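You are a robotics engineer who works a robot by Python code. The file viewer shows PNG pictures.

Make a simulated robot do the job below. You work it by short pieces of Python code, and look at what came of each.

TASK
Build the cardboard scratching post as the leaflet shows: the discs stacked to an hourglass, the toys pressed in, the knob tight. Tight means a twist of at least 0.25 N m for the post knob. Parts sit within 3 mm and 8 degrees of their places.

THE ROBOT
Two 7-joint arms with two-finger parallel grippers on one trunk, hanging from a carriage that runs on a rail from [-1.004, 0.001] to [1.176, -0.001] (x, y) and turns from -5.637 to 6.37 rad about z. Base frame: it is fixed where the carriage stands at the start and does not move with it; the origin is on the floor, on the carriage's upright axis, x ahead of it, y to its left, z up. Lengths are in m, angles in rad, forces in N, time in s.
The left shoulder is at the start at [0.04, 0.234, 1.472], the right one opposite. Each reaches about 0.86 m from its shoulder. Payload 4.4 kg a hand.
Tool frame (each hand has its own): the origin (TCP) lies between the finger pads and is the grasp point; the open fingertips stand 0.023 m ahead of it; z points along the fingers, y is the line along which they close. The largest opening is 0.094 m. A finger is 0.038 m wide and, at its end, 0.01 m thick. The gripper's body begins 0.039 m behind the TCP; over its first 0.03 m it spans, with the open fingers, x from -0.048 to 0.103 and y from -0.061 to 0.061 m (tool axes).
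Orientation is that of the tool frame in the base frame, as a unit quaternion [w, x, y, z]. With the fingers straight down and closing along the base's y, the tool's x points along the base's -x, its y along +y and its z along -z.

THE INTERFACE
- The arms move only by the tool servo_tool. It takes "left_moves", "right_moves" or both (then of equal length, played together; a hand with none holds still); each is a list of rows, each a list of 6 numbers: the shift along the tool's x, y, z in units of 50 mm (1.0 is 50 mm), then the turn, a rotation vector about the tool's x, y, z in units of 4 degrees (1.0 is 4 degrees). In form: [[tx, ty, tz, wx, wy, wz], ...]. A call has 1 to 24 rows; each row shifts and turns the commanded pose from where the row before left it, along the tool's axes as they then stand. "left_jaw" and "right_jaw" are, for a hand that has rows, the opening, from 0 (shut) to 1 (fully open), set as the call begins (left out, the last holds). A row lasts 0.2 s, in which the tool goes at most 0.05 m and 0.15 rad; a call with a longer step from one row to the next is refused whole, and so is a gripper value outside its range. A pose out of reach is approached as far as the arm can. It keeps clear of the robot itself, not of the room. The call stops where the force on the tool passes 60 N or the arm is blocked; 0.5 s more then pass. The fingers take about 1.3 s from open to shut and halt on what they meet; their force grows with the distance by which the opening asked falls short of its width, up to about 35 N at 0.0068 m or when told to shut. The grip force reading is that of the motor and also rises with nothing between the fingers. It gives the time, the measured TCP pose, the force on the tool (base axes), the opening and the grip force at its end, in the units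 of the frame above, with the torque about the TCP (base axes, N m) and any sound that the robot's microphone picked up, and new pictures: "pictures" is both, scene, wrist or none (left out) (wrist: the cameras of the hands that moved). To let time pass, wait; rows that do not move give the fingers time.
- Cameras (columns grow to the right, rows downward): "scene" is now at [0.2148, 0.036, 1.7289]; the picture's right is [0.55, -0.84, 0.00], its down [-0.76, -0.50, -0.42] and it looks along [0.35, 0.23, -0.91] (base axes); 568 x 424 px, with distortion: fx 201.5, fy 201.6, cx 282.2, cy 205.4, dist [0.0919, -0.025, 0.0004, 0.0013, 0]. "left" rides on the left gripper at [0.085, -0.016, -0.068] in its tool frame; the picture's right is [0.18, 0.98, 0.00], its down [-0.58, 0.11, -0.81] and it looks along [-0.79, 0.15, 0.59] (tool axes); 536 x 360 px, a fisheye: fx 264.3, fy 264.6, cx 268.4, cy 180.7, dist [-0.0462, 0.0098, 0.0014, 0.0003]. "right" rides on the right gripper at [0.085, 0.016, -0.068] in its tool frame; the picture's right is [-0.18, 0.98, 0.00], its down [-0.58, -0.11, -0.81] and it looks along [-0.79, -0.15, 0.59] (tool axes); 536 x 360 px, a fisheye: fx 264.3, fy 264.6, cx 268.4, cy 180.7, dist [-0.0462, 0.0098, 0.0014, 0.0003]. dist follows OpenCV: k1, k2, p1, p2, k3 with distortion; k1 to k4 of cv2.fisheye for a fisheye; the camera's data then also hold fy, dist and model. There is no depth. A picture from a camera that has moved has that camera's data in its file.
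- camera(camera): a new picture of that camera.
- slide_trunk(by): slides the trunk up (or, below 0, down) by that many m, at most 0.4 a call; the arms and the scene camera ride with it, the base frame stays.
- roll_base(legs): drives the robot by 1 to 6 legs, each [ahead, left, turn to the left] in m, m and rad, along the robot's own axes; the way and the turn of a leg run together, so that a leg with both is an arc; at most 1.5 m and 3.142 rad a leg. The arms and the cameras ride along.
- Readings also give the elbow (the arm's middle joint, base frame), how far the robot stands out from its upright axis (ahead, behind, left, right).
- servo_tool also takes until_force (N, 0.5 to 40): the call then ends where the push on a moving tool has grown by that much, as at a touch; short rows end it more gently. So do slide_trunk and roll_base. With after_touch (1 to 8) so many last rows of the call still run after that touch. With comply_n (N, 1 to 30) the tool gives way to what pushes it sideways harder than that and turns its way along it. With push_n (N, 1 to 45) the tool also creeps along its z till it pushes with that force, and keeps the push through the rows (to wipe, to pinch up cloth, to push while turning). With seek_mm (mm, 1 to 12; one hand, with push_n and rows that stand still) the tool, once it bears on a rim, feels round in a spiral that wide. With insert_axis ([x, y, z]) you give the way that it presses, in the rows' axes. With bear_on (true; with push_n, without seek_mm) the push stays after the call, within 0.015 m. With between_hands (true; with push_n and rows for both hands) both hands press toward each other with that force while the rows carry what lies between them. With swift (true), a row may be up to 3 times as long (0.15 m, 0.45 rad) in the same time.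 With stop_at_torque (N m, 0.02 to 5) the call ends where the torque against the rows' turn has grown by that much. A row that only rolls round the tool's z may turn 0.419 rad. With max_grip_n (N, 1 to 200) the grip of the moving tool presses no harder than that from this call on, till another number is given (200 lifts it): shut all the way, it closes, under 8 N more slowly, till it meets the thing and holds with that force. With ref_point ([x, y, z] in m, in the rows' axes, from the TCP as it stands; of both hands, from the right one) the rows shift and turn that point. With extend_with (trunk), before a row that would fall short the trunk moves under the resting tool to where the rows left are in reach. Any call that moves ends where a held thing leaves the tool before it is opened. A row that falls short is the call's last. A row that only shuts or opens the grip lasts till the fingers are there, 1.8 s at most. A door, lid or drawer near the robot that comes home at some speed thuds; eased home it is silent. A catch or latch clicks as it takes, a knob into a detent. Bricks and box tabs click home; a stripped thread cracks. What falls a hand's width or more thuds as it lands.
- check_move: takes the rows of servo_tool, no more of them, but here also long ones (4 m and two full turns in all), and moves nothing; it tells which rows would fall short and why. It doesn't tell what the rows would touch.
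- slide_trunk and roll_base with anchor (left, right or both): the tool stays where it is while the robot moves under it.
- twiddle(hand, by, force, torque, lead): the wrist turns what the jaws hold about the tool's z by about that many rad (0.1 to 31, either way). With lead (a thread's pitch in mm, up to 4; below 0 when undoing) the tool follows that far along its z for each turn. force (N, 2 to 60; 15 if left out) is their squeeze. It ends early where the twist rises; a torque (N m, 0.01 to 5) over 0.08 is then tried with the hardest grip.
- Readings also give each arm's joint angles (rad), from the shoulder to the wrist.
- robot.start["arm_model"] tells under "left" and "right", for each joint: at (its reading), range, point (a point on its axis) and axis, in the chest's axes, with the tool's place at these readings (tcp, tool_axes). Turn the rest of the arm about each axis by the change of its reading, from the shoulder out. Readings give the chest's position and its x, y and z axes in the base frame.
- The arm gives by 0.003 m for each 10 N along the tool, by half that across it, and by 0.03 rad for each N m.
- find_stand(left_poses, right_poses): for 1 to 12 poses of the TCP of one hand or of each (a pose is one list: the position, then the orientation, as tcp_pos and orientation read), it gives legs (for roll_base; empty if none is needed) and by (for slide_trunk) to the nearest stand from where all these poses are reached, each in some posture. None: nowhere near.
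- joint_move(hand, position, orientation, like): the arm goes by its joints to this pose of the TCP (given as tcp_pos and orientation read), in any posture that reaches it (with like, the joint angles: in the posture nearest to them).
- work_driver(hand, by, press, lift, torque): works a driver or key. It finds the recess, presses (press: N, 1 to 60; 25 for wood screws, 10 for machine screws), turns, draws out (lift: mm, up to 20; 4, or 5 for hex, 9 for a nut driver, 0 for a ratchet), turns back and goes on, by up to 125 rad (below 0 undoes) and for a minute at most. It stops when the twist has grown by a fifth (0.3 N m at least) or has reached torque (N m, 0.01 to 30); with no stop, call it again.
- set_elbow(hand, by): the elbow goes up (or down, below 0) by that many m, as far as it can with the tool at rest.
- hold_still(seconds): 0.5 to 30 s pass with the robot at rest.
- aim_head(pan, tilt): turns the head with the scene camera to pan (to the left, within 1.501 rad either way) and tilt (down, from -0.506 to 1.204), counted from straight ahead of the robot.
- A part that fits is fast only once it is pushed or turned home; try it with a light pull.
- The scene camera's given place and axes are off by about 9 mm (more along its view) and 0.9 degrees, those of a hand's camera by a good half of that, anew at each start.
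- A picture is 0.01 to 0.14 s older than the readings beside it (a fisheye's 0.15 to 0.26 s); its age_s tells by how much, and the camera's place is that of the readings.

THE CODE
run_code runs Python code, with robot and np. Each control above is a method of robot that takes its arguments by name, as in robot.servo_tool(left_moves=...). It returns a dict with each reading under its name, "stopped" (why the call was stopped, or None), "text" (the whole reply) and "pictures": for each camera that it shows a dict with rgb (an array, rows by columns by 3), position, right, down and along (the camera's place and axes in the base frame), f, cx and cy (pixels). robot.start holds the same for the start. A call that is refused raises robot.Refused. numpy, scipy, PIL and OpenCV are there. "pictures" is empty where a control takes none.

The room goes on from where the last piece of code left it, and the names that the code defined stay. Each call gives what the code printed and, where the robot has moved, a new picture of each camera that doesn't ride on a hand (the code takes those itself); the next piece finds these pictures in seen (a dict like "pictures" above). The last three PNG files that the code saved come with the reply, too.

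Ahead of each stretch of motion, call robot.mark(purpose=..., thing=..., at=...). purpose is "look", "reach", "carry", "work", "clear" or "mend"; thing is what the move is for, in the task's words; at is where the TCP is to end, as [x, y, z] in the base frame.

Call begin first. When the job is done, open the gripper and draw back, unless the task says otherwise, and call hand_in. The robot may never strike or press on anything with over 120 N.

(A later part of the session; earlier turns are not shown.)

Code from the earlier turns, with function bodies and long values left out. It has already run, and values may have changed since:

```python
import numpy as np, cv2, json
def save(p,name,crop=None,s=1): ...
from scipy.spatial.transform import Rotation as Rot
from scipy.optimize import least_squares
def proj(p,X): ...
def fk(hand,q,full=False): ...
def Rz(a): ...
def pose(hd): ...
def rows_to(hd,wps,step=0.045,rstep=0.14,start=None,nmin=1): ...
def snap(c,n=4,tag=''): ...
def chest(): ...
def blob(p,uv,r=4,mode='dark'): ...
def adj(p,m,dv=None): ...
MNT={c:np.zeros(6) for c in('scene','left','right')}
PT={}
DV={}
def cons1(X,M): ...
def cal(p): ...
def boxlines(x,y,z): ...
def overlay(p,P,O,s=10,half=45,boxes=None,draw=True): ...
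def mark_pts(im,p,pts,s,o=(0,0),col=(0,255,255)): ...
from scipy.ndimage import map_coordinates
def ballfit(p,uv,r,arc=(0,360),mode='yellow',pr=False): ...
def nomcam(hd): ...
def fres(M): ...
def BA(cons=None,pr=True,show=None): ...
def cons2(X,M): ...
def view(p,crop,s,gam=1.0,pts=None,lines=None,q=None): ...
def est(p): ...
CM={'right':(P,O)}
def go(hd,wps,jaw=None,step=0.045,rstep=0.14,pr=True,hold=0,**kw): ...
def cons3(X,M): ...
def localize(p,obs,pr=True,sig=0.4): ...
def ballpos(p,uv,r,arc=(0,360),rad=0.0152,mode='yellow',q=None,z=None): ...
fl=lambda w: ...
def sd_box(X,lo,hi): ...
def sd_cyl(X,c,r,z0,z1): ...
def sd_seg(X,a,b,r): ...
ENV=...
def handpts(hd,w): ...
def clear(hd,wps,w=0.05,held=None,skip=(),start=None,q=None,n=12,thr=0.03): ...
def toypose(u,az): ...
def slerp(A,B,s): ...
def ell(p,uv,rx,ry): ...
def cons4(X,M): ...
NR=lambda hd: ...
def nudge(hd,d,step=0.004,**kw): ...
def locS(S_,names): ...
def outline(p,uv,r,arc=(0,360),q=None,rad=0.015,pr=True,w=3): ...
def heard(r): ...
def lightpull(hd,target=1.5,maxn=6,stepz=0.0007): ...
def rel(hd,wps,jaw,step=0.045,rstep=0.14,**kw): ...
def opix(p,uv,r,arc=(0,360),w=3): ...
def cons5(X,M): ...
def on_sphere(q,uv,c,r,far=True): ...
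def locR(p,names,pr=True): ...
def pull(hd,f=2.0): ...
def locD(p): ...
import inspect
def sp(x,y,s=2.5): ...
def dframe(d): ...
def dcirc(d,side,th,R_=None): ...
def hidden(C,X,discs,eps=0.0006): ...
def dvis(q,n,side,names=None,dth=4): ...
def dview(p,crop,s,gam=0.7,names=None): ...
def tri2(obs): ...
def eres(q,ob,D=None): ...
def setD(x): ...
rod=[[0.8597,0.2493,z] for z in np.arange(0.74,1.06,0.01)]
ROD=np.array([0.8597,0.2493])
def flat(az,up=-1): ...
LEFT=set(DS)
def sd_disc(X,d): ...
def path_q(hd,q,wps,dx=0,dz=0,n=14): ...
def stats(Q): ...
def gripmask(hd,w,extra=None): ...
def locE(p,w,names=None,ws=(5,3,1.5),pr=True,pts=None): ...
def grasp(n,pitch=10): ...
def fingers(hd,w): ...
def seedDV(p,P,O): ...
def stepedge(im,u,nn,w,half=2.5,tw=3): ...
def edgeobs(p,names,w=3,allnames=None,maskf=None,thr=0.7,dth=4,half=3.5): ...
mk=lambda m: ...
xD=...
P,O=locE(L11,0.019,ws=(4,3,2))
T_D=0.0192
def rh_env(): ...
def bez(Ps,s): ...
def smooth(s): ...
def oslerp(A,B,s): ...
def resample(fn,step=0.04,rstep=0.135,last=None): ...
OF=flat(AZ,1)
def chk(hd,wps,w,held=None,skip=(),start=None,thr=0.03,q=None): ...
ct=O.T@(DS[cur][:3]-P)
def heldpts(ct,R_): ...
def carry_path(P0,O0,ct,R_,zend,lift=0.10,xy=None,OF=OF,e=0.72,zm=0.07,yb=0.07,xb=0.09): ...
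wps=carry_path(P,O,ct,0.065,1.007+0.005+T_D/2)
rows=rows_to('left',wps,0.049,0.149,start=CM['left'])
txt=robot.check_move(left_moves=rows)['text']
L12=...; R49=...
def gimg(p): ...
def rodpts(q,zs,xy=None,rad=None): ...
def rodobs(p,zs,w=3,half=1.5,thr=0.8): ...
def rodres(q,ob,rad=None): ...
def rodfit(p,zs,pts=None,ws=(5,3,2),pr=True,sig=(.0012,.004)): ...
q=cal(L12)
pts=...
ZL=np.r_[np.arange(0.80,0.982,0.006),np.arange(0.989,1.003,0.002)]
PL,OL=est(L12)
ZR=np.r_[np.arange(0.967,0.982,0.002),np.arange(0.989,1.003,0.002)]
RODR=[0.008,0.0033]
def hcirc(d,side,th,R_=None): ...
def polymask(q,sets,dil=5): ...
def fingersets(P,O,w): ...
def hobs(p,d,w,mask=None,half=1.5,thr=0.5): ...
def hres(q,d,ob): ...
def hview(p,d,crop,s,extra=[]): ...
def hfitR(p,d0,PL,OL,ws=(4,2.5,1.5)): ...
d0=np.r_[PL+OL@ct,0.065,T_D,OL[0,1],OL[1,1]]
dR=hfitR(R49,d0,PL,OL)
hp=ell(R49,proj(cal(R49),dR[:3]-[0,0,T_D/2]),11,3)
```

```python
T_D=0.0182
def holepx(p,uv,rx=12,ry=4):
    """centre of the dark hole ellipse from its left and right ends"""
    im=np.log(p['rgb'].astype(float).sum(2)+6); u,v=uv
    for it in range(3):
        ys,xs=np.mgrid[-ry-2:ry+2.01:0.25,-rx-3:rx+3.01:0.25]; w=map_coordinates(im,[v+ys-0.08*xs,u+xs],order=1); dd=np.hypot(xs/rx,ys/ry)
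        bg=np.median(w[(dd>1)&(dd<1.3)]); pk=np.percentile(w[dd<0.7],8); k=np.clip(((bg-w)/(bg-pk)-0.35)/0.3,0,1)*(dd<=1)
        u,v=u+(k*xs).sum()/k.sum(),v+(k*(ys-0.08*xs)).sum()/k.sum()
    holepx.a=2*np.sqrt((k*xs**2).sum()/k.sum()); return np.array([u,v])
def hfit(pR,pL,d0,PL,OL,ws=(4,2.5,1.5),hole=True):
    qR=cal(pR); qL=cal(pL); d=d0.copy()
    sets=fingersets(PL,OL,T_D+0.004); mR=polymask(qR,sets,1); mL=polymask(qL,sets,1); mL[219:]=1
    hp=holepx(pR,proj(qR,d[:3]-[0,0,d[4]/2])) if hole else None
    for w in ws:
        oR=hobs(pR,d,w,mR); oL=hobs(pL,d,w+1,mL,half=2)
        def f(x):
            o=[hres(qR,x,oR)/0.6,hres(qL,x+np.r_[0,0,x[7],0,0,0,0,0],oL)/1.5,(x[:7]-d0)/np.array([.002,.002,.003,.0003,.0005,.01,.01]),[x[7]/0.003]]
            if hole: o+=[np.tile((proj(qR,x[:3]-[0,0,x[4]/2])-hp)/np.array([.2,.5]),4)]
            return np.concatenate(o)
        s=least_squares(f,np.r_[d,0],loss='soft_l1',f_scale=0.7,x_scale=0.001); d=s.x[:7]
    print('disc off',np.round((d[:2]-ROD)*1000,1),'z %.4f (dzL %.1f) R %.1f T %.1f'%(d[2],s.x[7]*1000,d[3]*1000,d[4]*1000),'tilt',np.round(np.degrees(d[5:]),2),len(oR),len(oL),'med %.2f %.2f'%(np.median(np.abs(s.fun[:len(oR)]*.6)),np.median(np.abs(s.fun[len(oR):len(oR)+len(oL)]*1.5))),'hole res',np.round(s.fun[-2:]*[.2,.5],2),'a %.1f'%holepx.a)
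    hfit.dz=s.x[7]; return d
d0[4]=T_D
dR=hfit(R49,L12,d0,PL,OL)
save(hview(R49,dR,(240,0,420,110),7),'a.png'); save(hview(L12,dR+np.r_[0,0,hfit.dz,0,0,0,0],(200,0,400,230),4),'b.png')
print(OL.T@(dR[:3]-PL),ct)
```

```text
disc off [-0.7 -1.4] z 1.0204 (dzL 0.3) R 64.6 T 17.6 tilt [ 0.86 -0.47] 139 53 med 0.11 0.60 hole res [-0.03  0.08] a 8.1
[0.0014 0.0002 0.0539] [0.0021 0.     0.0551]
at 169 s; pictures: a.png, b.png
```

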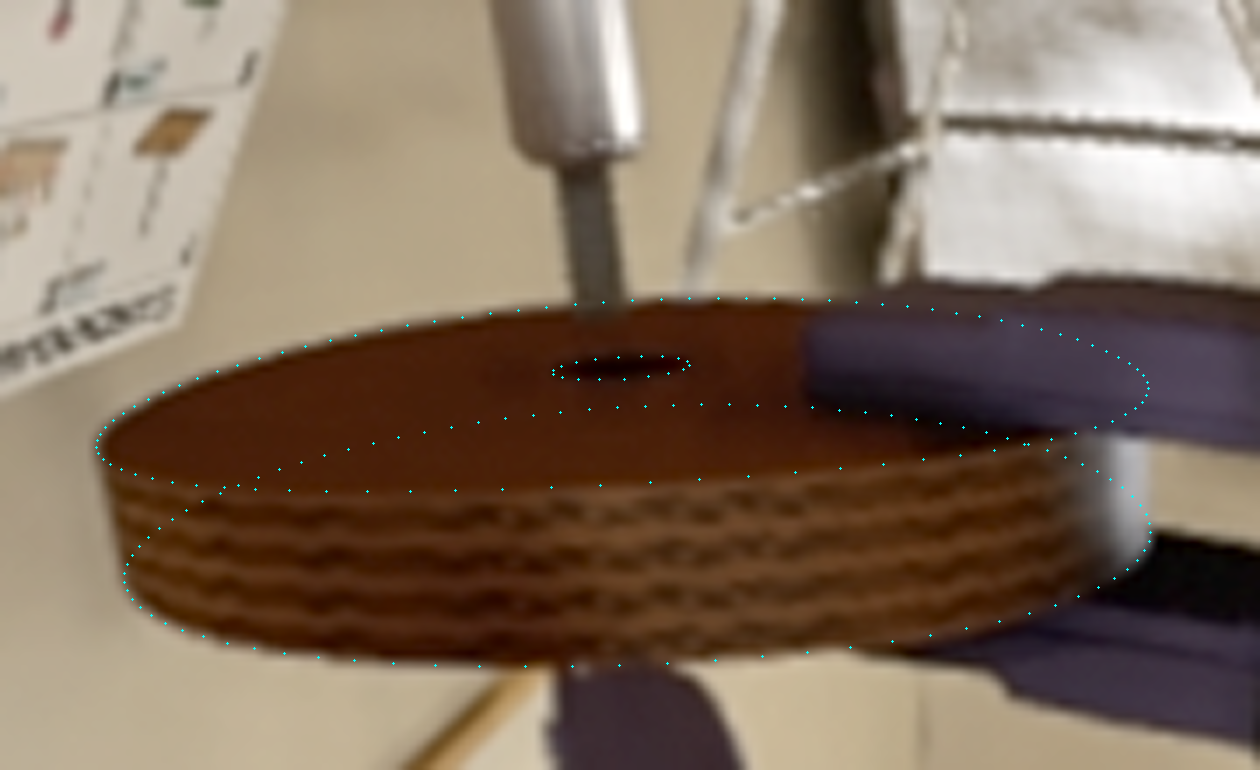

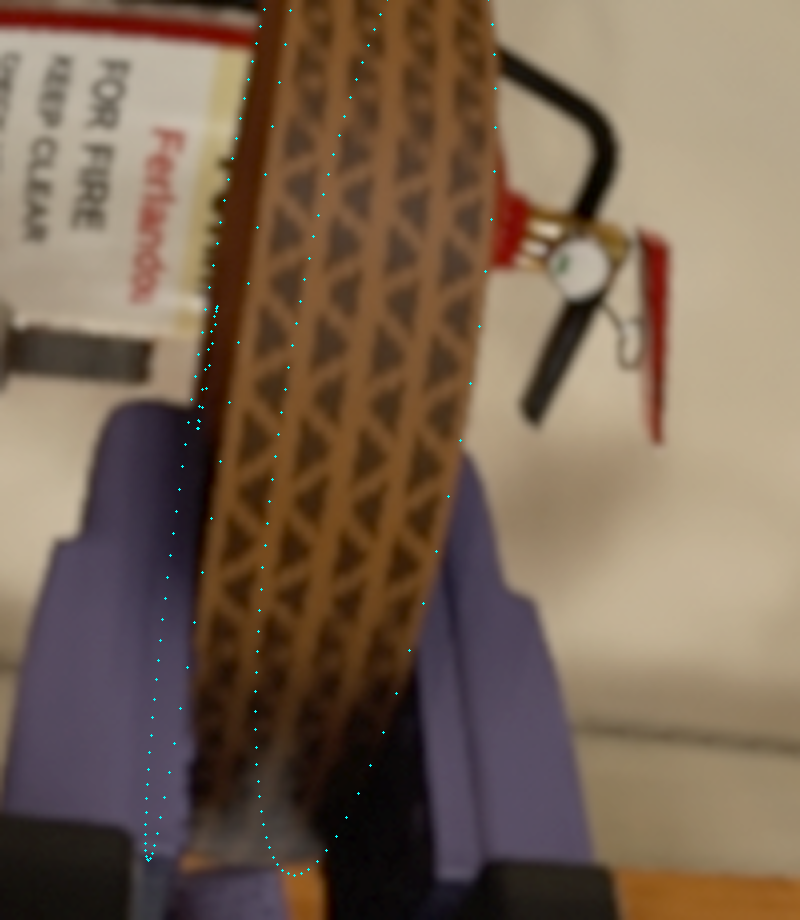

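```python
T_D=0.018
ct=OL.T@(dR[:3]-PL); ct[1]=0; CM['left']=(PL,OL)
at_=lambda z:np.r_[ROD,z]-OF@ct
robot.mark(purpose='carry',thing='brown disc',at=list(map(float,at_(0.803))))
r=go('left',[(at_(1.016),OF,0.005),(at_(0.970),OF,0.005)],until_force=4); print(heard(r))
L13=snap('left',2); R50=snap('right',2); DV[R50['id']]=DV[R49['id']]
save(view(L13,(0,0,536,360),2,0.8),'a.png'); save(view(R50,(220,0,440,130),5,0.8,lines=[rod]),'b.png')
```

```text
t 171.6 stopped stopped in row 8 (left hand): the force on the tool changed by as much as was asked; the commanded pose now lies on the row's line, as far along as the tool got
left [0.867, 0.1975, 0.9939] [-0.035, -0.04, 0.704, 0.709] F [0.1, -0.4, 0.7] M [0.0, 0.01, -0.04] w 0.0173 20.5 q [-0.609, 0.276, -0.845, 1.979, -1.981, -1.033, 0.232] elb [0.6307, -0.1495, 1.0836]
  est [0.8646 0.1947 0.9933]
[]
at 172 s; pictures: scene, a.png, b.png
```

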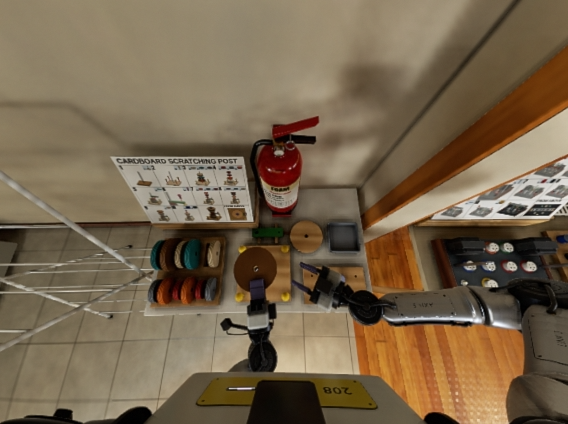

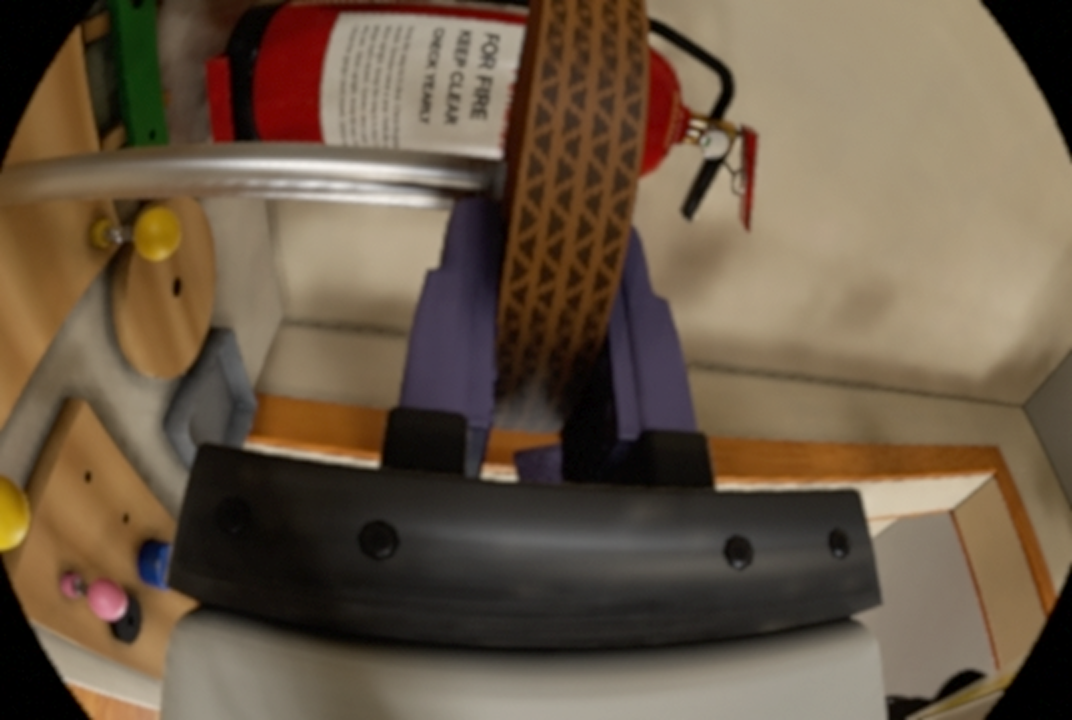

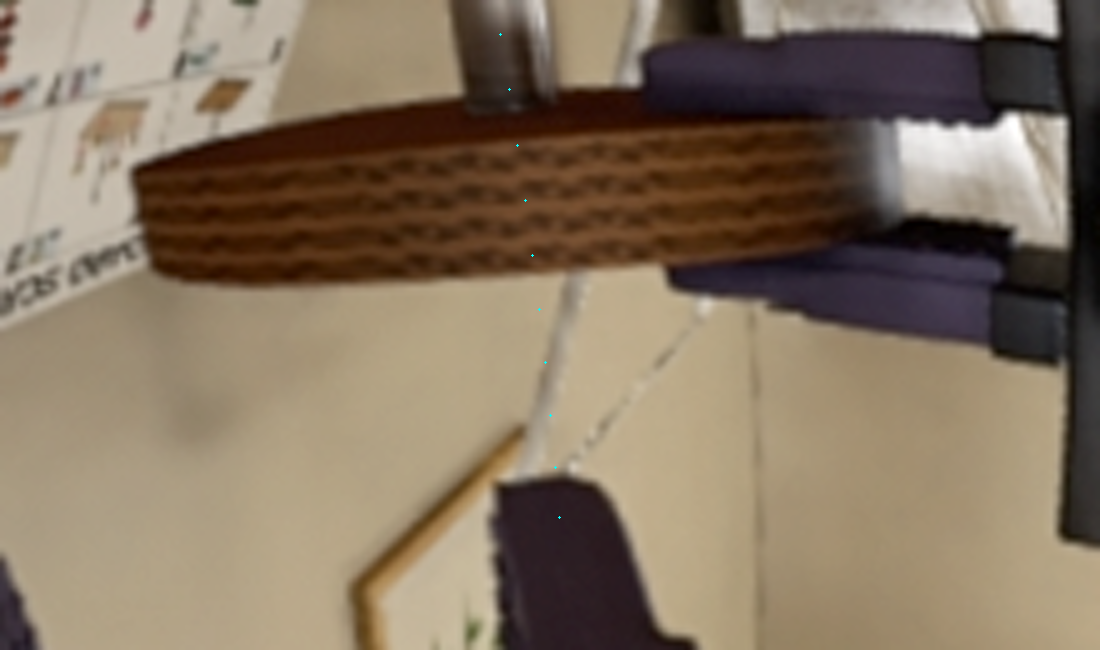

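```python
def lmarks(p,names=('RH','H1','H2','G2','TBR','PK')):
    q=cal(p); o={}; m=gripmask('left',0.018)
    for k in names:
        u=proj(q,PT[k]); dist=np.linalg.norm(PT[k]-q['position'])
        if u[0]<10 or u[1]<8 or u[1]>350 or np.hypot(u[0]-268,u[1]-181)>272 or (u[0]>78 and u[1]>218): continue
        try:
            if k=='RH': v=ell(p,ell(p,u,5,7),4,6)
            elif k in('H1','H2','G2'): v=blob(p,blob(p,u,4.5),3)
            elif k[0]=='T': v=ballfit(p,u,0.015/dist*264)[0]
            else: v=ballfit(p,u,0.0125/dist*264*1.05,mode='pink')[0]
            if np.all(np.isfinite(v)) and np.linalg.norm(v-u)<6: o[k]=v
        except Exception as e: pass
    return o
def locL(p,zmin=0.80,pr=True,seed=None):
    seedDV(p,*(seed or CM['left'])); zt=CM['left'][0][2]-0.026
    zs=[z for z in ZL if zmin<z<min(zt,1.004)]
    rodfit(p,zs,lmarks(p),pr=False); rodfit(p,zs,lmarks(p),ws=(2,),pr=pr); return est(p)
L13=snap('left',6); R50=snap('right',6); DV[R50['id']]=DV[R49['id']]
P1,O1=locL(L13); print(P1,np.round((P1+O1@ct)[:2]-ROD,4)*1000,np.degrees(Rot.from_matrix(O1@OF.T).as_rotvec()))
d0=np.r_[P1+O1@ct,0.0646,0.0176,O1[0,1],O1[1,1]]
d1=hfit(R50,L13,d0,P1,O1,hole=False); print(O1.T@(d1[:3]-P1))
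save(hview(R50,d1,(240,0,420,110),7,[rodpts(cal(R50),ZR)]),'a.png'); save(view(L13,(0,40,280,180),4.5,0.8,lines=[rodpts(cal(L13),ZL)]),'b.png')
```

```text
rodfit dv [-1.3  0.   0.1 -2.5  3.9 -2.6  8.   3.3] 46 med 0.46 [-0.7  0.2  0.2  0.3  0.3  0.2 -0.7  0.1  0.2 -0.1 -0.  -0.3]
[0.8659 0.1961 0.9911] [-0.9  0.3] [ 0.2777 -0.2216  0.0962]
disc off [-1.6  0.7] z 0.9923 (dzL -0.8) R 64.5 T 17.8 tilt [-0.1  -0.44] 110 57 med 0.15 0.47 hole res [-0.06 -0.13] a 8.1
[0.002  0.001  0.0544]
at 172 s; pictures: a.png, b.png
```

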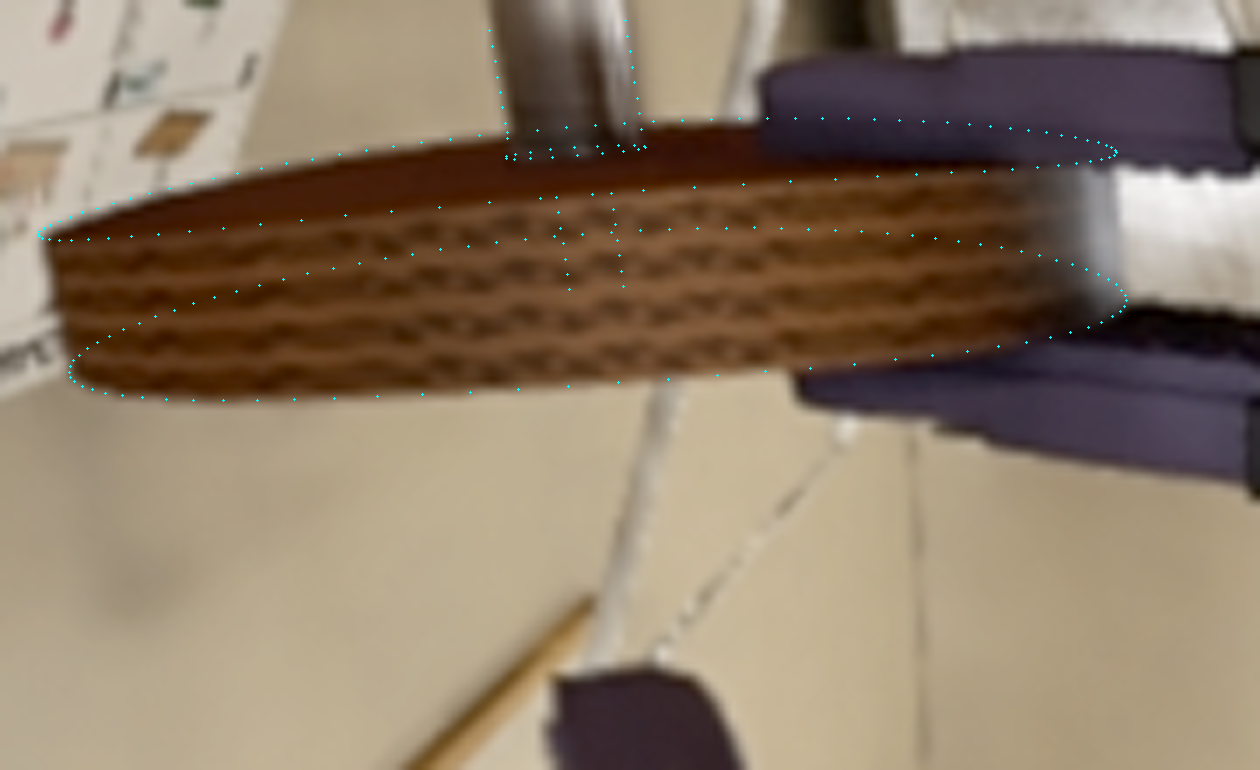

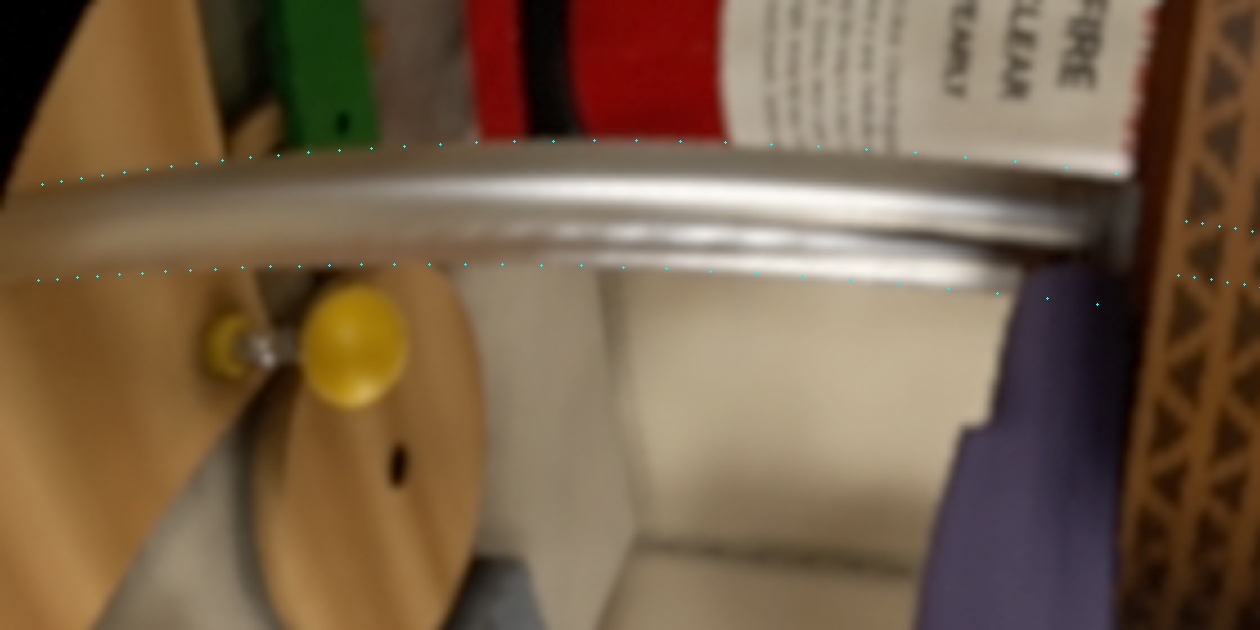

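```python
ct=np.array([0.0018,0,0.0542]); CM['left']=(np.r_[ROD+[-0.0013,0.0005],0.992]-O1@ct,O1)
r=go('left',[(at_(0.992),OF,0.002),(at_(0.968),OF,0.004)],until_force=5); print(heard(r))
L14=snap('left',6); R51=snap('right',6); DV[R51['id']]=DV[R49['id']]
P1,O1=locL(L14); print(P1,np.round((P1+O1@ct)[:2]-ROD,4)*1000,np.degrees(Rot.from_matrix(O1@OF.T).as_rotvec()))
save(view(L14,(0,0,536,360),2,0.8),'a.png'); save(view(R51,(220,0,440,130),5,0.8,lines=[rodpts(cal(R51),ZR)]),'b.png')
```

```text
t 173.4 stopped None
left [0.87, 0.1952, 0.9703] [-0.033, -0.038, 0.706, 0.706] F [0.1, -1.3, 1.4] M [-0.01, 0.03, 0.0] w 0.0173 20.6 q [-0.583, 0.271, -0.85, 1.901, -1.991, -1.052, 0.286] elb [0.6321, -0.1404, 1.0766]
  est [0.8672 0.1956 0.968 ]
[]
rodfit dv [-1.3  0.1  1.3 -0.7  2.6 -1.3  8.   3.3] 40 med 0.58 [-0.6  0.2  0.1  0.4  0.2  0.2 -0.5 -0.   0.5 -0.1  0.  -0.2]
[0.8681 0.1954 0.9697] [ 1.1 -0.1] [-0.0849 -0.1628 -0.1192]
at 173 s; pictures: scene, a.png, b.png
```

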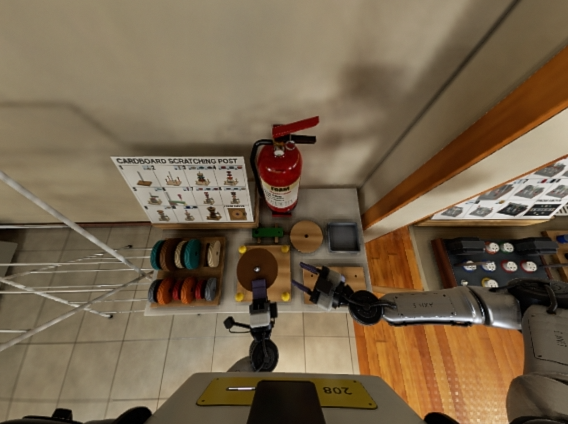

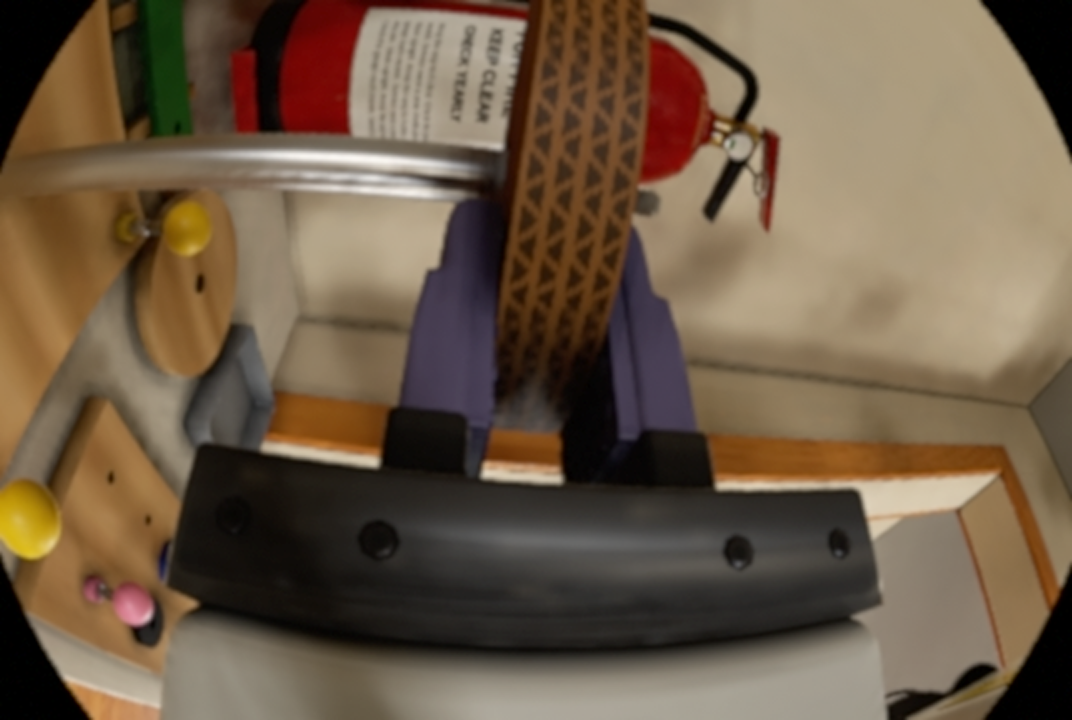

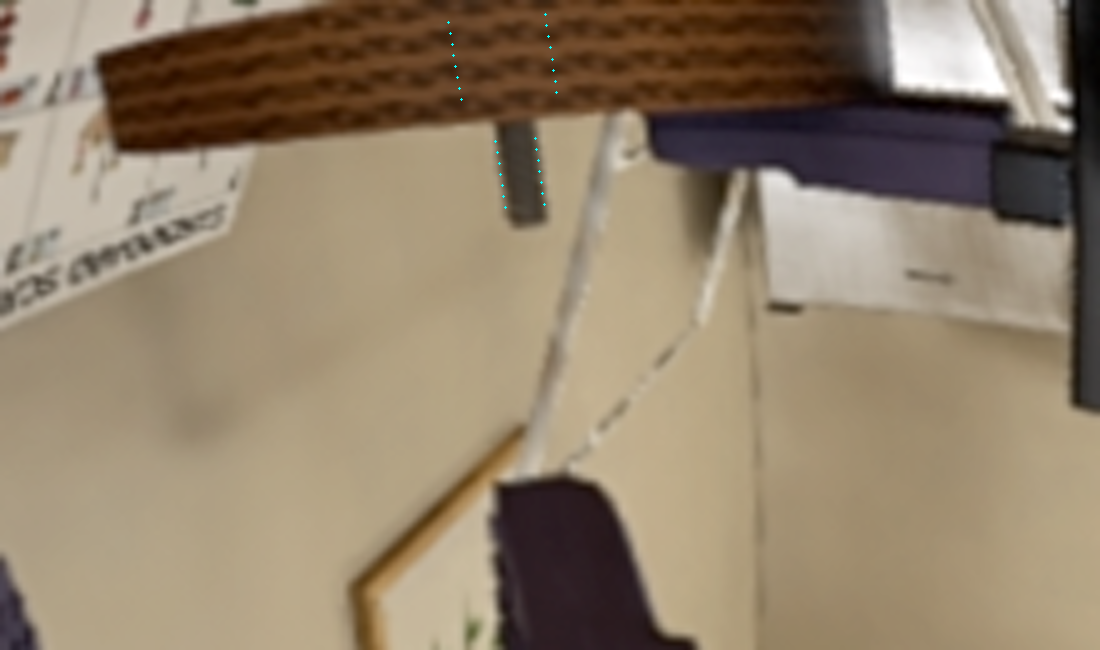

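```python
CM['left']=(at_(0.969),OF)
r=go('left',[(at_(0.86),OF,0.014)],comply_n=2,hold=0); print(heard(r)); print(r['text'][-500:])
L15=snap('left',6); S8=snap('scene',4)
P1,O1=locL(L15,0.745); print(P1,np.round((P1+O1@ct)[:2]-ROD,4)*1000,np.degrees(Rot.from_matrix(O1@OF.T).as_rotvec()))
save(view(L15,(0,0,536,360),2,0.8),'a.png'); save(view(S8,(200,230,320,350),8,0.8),'b.png')
```

```text
t 175.5 stopped None
left [0.8695, 0.197, 0.8612] [-0.033, -0.038, 0.706, 0.706] F [-1.0, -1.0, 0.7] M [0.03, 0.01, 0.0] w 0.0173 20.8 q [-0.442, 0.213, -0.881, 1.475, -2.051, -1.185, 0.579] elb [0.6543, -0.0967, 1.0499]
  est [0.8667 0.1974 0.8599]
[]
idth: 0.0417
right_gripper_force: 0.0
right_joint angles: [0.583, 0.885, -1.829, 2.316, -0.977, -0.539, 1.499]
right_elbow: [1.4537, 0.1708, 1.1732]
left joints allow a turn about the tool's z of: [3.316, -2.443]
trunk travel left (down, up): [-0.532, 0.238]
robot x, y, heading: [0.947, -0.0041, 1.556]
stands out: [0.268, 0.183, 0.37, 0.578]
chest position: [0.9459, -0.0001, 1.3954]
chest axes: [[0.0136, 0.9999, -0.0003], [-0.9999, 0.0136, 0.0], [0.0, 0.0003, 1.0]]
head pan, tilt: [0.002, 1.201]
rodfit dv [-1.   0.  -0.2 -3.9  3.9  1.9  8.1  3.3] 12 med 0.91 [-0.1  0.2 -0.7 -0.1  0.6 -0.3]
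[0.8675 0.1947 0.8604] [ 0.4 -0.9] [-0.2669 -0.1935 -0.0103]
at 176 s; pictures: scene, a.png, b.png
```

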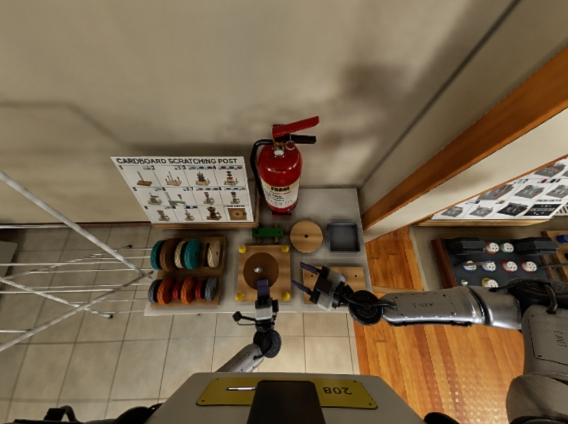

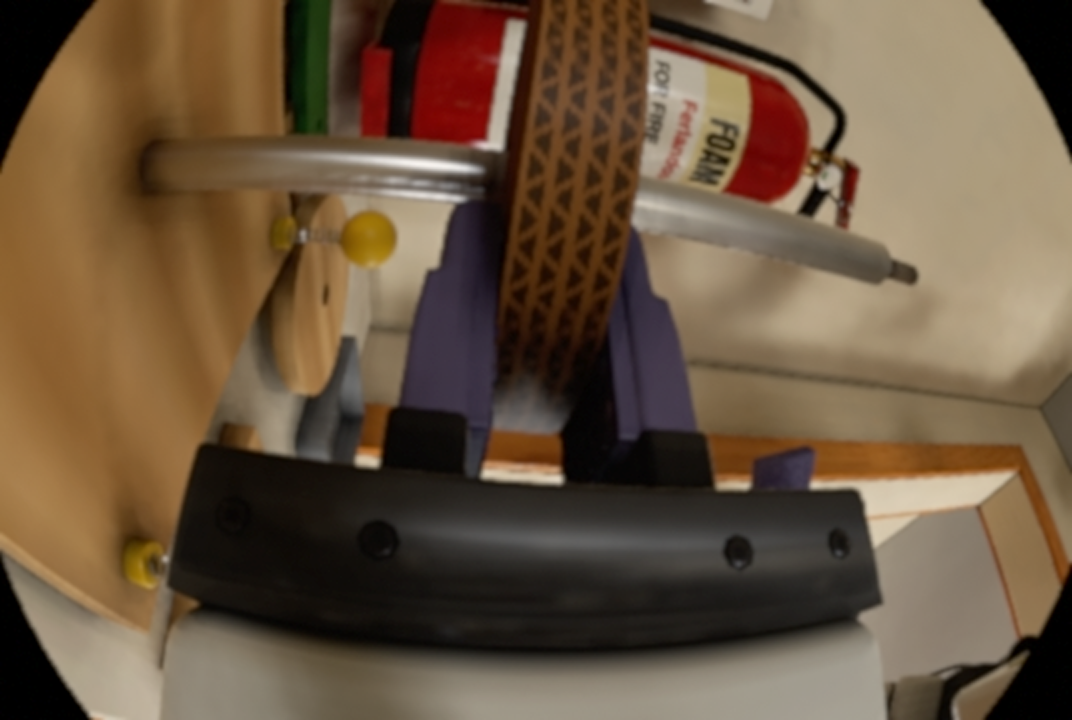

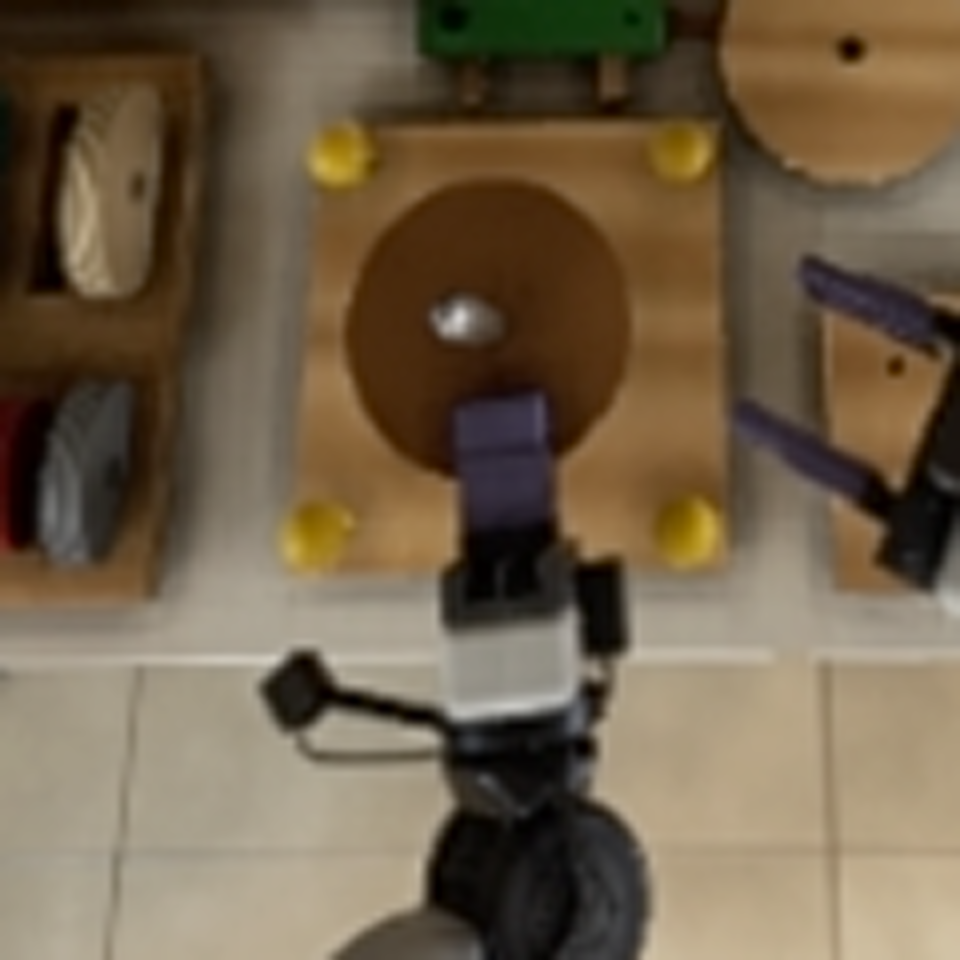

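```python
CM['left']=(at_(0.8606),OF)
r=go('left',[(at_(0.804),OF,0.012)],comply_n=2); print(heard(r))
L16=snap('left',2)
if not r['stopped'] and abs(r['left_wrist_force'][2])<4:
    r=go('left',[],jaw=0.085); print(heard(r)); L17=snap('left',2)
    if abs(r['left_wrist_force'][2])<4:
        P,O=CM['left']; Pb=P-OF[:,2]*0.048
        robot.mark(purpose='clear',thing='brown disc',at=list(map(float,Pb)))
        r=go('left',[(Pb+[0,0,0.002],OF,0.016)]); print(heard(r))
L18=snap('left',4)
save(np.vstack([view(L16,(0,0,536,240),2,0.8),view(L17,(0,0,536,240),2,0.8)]),'a.png'); save(view(L18,(0,0,536,360),2,0.8),'b.png')
```

```text
t 177.0 stopped None
left [0.8699, 0.1952, 0.8047] [-0.034, -0.039, 0.707, 0.706] F [-0.1, -2.8, 0.8] M [0.01, 0.04, 0.03] w 0.0173 20.6 q [-0.351, 0.147, -0.906, 1.189, -2.077, -1.271, 0.745] elb [0.6813, -0.0703, 1.0383]
  est [0.8676 0.1938 0.8041]
[]
t 178.4 stopped None
left [0.871, 0.1966, 0.8051] [-0.035, -0.039, 0.707, 0.706] F [-0.4, -0.4, 0.1] M [-0.02, 0.02, 0.0] w 0.0849 0.3 q [-0.351, 0.147, -0.904, 1.189, -2.075, -1.271, 0.744] elb [0.6813, -0.0703, 1.0383]
  est [0.8676 0.1938 0.8041]
[]
t 179.6 stopped None
left [0.8738, 0.1494, 0.8071] [-0.035, -0.039, 0.707, 0.706] F [-0.1, 0.1, 0.0] M [0.0, -0.01, 0.0] w 0.0848 0.0 q [-0.415, 0.147, -0.939, 1.183, -2.108, -1.344, 0.754] elb [0.6817, -0.0918, 1.0442]
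  est [0.8726 0.146  0.8061]
[]
at 180 s; pictures: scene, a.png, b.png
```

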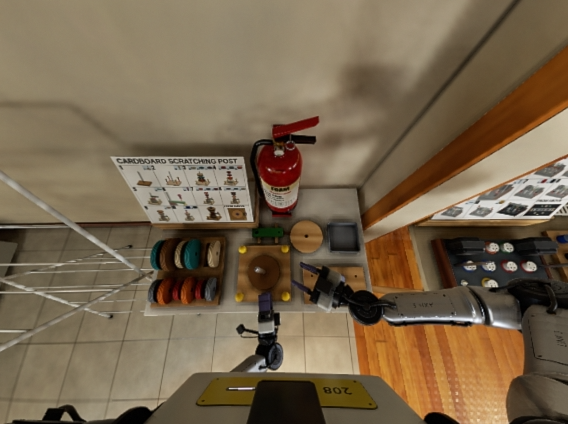

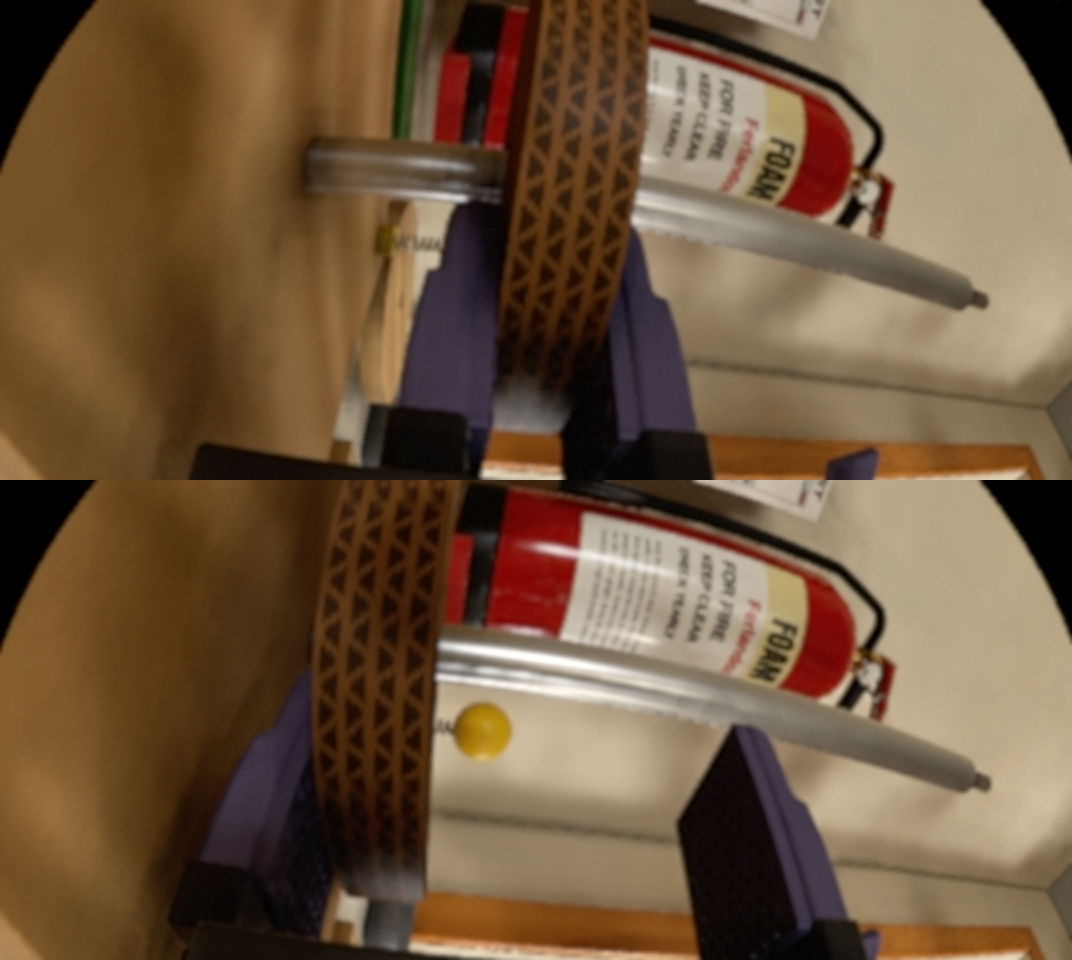

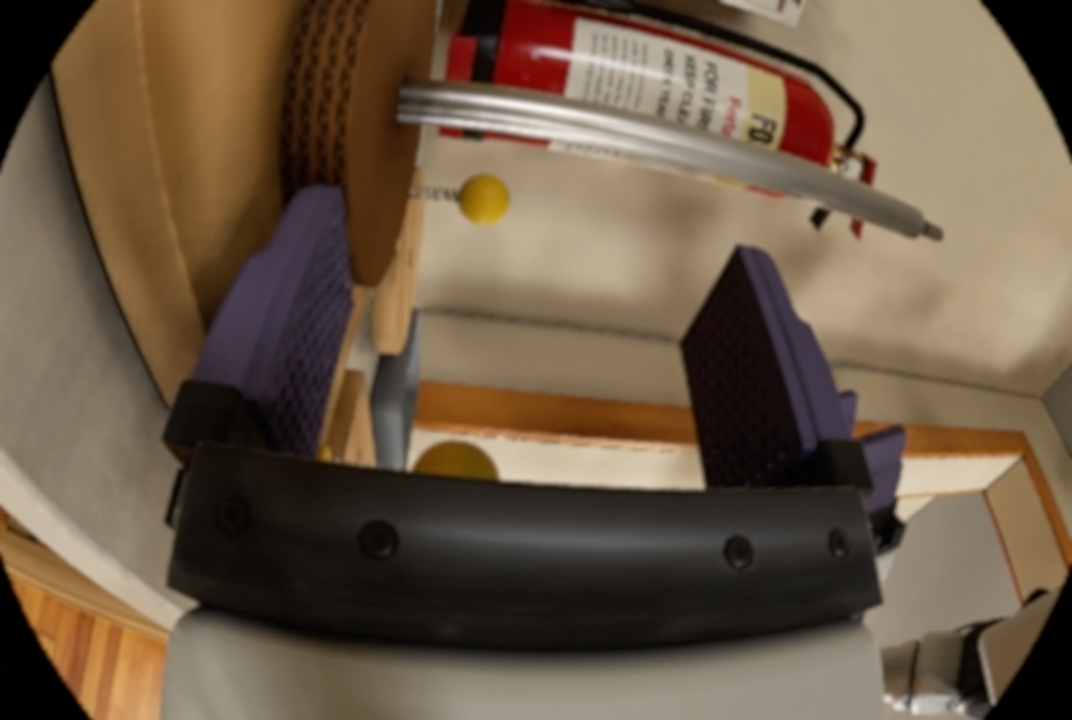

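```python
STACK=[(0.065,0.7407,0.7587)]
ENV['stack']=lambda X:np.min([sd_cyl(X,ROD,r_,a,b) for r_,a,b in STACK],0)
xD[7]=0.0182; setD(xD)
def return_path(P0,O0,n,pitch=10,back=0.037,e0=0.08,e1=0.88,zm=None):
    G,Og,off=grasp(n,pitch); pre=G-Og[:,2]*back
    zm=zm or max(0.93,P0[2]-0.01)
    ctrl=[P0,np.r_[P0[0]-0.005,P0[1]-0.015,max(P0[2]+0.02,0.90)],np.r_[0.76,0.17,zm],np.r_[pre[0]+0.02,0.5*pre[1]+0.13,zm+0.01],np.r_[pre[0],pre[1]-0.01,max(pre[2]+0.05,0.91)],pre]
    def fn(s):
        u=(s-e0)/(e1-e0); return bez(ctrl,s),oslerp(O0,Og,np.clip(0.3*smooth(u)+0.7*u,0,1))
    return resample(fn,0.04,0.143)
CM['left']=(CM['left'][0],OF)
wps=return_path(*CM['left'],'teal1'); print(np.round([w[0] for w in wps],3))
qe=chk('left',wps,0.05,thr=0.04)
rows=rows_to('left',wps,0.049,0.149,start=CM['left']); txt=robot.check_move(left_moves=rows)['text']; print(len(rows),txt[:200])
```

```text
[[0.863 0.144 0.842]
 [0.845 0.148 0.866]
 [0.824 0.156 0.882]
 [0.801 0.166 0.894]
 [0.777 0.177 0.904]
 [0.753 0.19  0.911]
 [0.728 0.203 0.917]
 [0.705 0.216 0.92 ]
 [0.681 0.23  0.923]
 [0.659 0.243 0.924]
 [0.639 0.256 0.924]
 [0.62  0.268 0.922]
 [0.603 0.28  0.918]
 [0.59  0.29  0.912]
 [0.579 0.298 0.903]
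 [0.572 0.309 0.874]]
16 wps; margin 0.27 (J4) minJ2 0.15 min|J6| 1.05 q [-0.36  0.58 -0.06  1.92  0.47 -1.31  0.25] {'plate': '0.035 finger @0', 'stack': '0.027 finger @0', 'toyFL': '0.039 finger @3', 'discs': '0.019 finger @15'}
16 every row is in reach
at 180 s; pictures: scene
```

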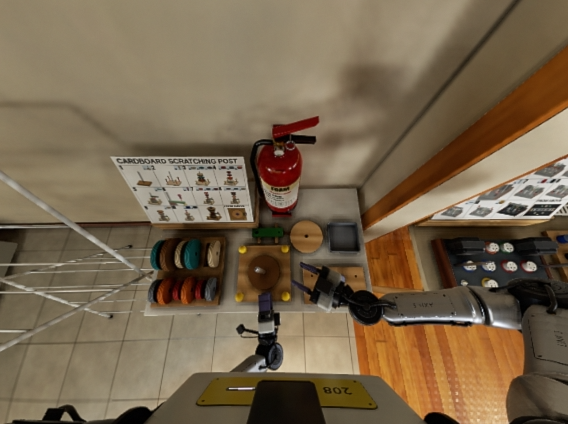

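```python
for e0,e1,zm in((0.08,0.88,None),(0.25,0.95,None),(0.35,0.97,0.96),(0.25,0.95,0.98),(0.08,0.88,0.98)):
    wps=return_path(*CM['left'],'teal1',e0=e0,e1=e1,zm=zm); qe=chk('left',wps,0.05,thr=0.03); c,hh=chest(); print('   elbow',Rz(hh)@fk('left',qe,True)[2][3]+c)
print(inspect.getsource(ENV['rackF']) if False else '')
for X in([0.5,-0.05,1.05],[0.45,0.0,1.05],[0.45,0.03,1.15]): print(X,ENV['rackF'](np.array([X])))
```

```text
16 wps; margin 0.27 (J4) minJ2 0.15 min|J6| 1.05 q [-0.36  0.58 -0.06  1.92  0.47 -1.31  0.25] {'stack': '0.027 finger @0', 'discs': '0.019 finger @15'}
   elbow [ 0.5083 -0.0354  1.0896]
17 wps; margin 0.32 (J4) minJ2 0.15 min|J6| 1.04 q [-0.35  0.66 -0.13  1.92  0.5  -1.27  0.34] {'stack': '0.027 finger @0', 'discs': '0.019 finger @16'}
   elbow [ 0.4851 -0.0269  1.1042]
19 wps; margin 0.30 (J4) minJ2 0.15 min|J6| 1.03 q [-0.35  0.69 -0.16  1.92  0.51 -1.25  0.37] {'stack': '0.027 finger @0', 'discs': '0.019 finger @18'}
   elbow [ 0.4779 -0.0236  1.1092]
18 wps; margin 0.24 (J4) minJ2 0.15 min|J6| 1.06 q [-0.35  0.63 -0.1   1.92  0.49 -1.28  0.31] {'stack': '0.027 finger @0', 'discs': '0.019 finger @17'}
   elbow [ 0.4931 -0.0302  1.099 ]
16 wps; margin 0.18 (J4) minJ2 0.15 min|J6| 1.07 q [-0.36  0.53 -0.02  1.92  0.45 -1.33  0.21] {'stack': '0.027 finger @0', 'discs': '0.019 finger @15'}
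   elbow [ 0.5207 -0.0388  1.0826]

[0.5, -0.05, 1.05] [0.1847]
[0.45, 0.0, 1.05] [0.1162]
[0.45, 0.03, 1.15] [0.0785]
at 180 s; pictures: none, as the robot has not moved
```

```python
for e0,e1,zm in((0.04,0.65,0.97),(0.04,0.75,0.96)):
    wps=return_path(*CM['left'],'teal1',e0=e0,e1=e1,zm=zm); qe=chk('left',wps,0.06,thr=0.03)
def approach(n,pitch=10,e0=0.04,e1=0.75,zm=None,run=True):
    wps=return_path(*CM['left'],n,pitch,e0=e0,e1=e1,zm=zm or max(0.96,CM['left'][0][2])); qe=chk('left',wps,0.045,thr=0.025)
    rows=rows_to('left',wps,0.049,0.149,start=CM['left']); txt=robot.check_move(left_moves=rows)['text']
    if not txt.startswith('every row') or len(rows)>23 or min([v[0] for v in chk.best.values()]+[1])<0.006 or not run: print('NOT RUN',len(rows),txt[:300]); return False
    G,Og,off=grasp(n,pitch); robot.mark(purpose='reach',thing=n[:-1]+' disc',at=list(map(float,G)))
    r=go('left',wps,jaw=0.030,step=0.049,rstep=0.149,hold=1); print(heard(r))
    p=snap('left',6); seedDV(p,*CM['left']); P,O=locE(p,0.030,ws=(7,4,2)); print('off',np.round((P-CM['left'][0])*1000,1),'vs reading',np.round((P-pose('left')[0])*1000,1),np.round(np.degrees(Rot.from_matrix(O@Og.T).as_rotvec()),2))
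    approach.p=p; approach.PO=(P,O); save(dview(p,(60,0,500,240),2.5,names=sorted(LEFT)),'a.png'); return not r['stopped']
approach('teal1')
```

```text
17 wps; margin 0.15 (J4) minJ2 0.15 min|J6| 1.08 q [-0.36  0.41  0.08  1.92  0.4  -1.39  0.08] {'stack': '0.024 finger @0', 'discs': '0.023 finger @16'}
16 wps; margin 0.18 (J4) minJ2 0.15 min|J6| 1.08 q [-0.36  0.48  0.03  1.92  0.43 -1.36  0.15] {'stack': '0.025 finger @0', 'discs': '0.023 finger @15'}
16 wps; margin 0.18 (J4) minJ2 0.15 min|J6| 1.08 q [-0.36  0.48  0.03  1.92  0.43 -1.36  0.15] {'discs': '0.017 finger @15'}
t 183.5 stopped None
left [0.5728, 0.3121, 0.8717] [0.063, -0.703, 0.706, 0.062] F [0.3, 0.8, -0.1] M [-0.03, 0.01, -0.04] w 0.0302 0.0 q [-0.347, 0.468, 0.031, 1.909, 0.426, -1.367, 0.138] elb [0.5409, -0.0416, 1.0728]
  est [0.5718 0.3085 0.8741]
[]
locE dv [-0.2  0.4 -0.6  0.5  1.3  1.4] 436 med 0.55
off [ 2.1  2.1 -1.7] vs reading [ 1.2 -1.5  0.7] [ 0.1  -0.02 -0.11]
at 183 s; pictures: scene, a.png
```

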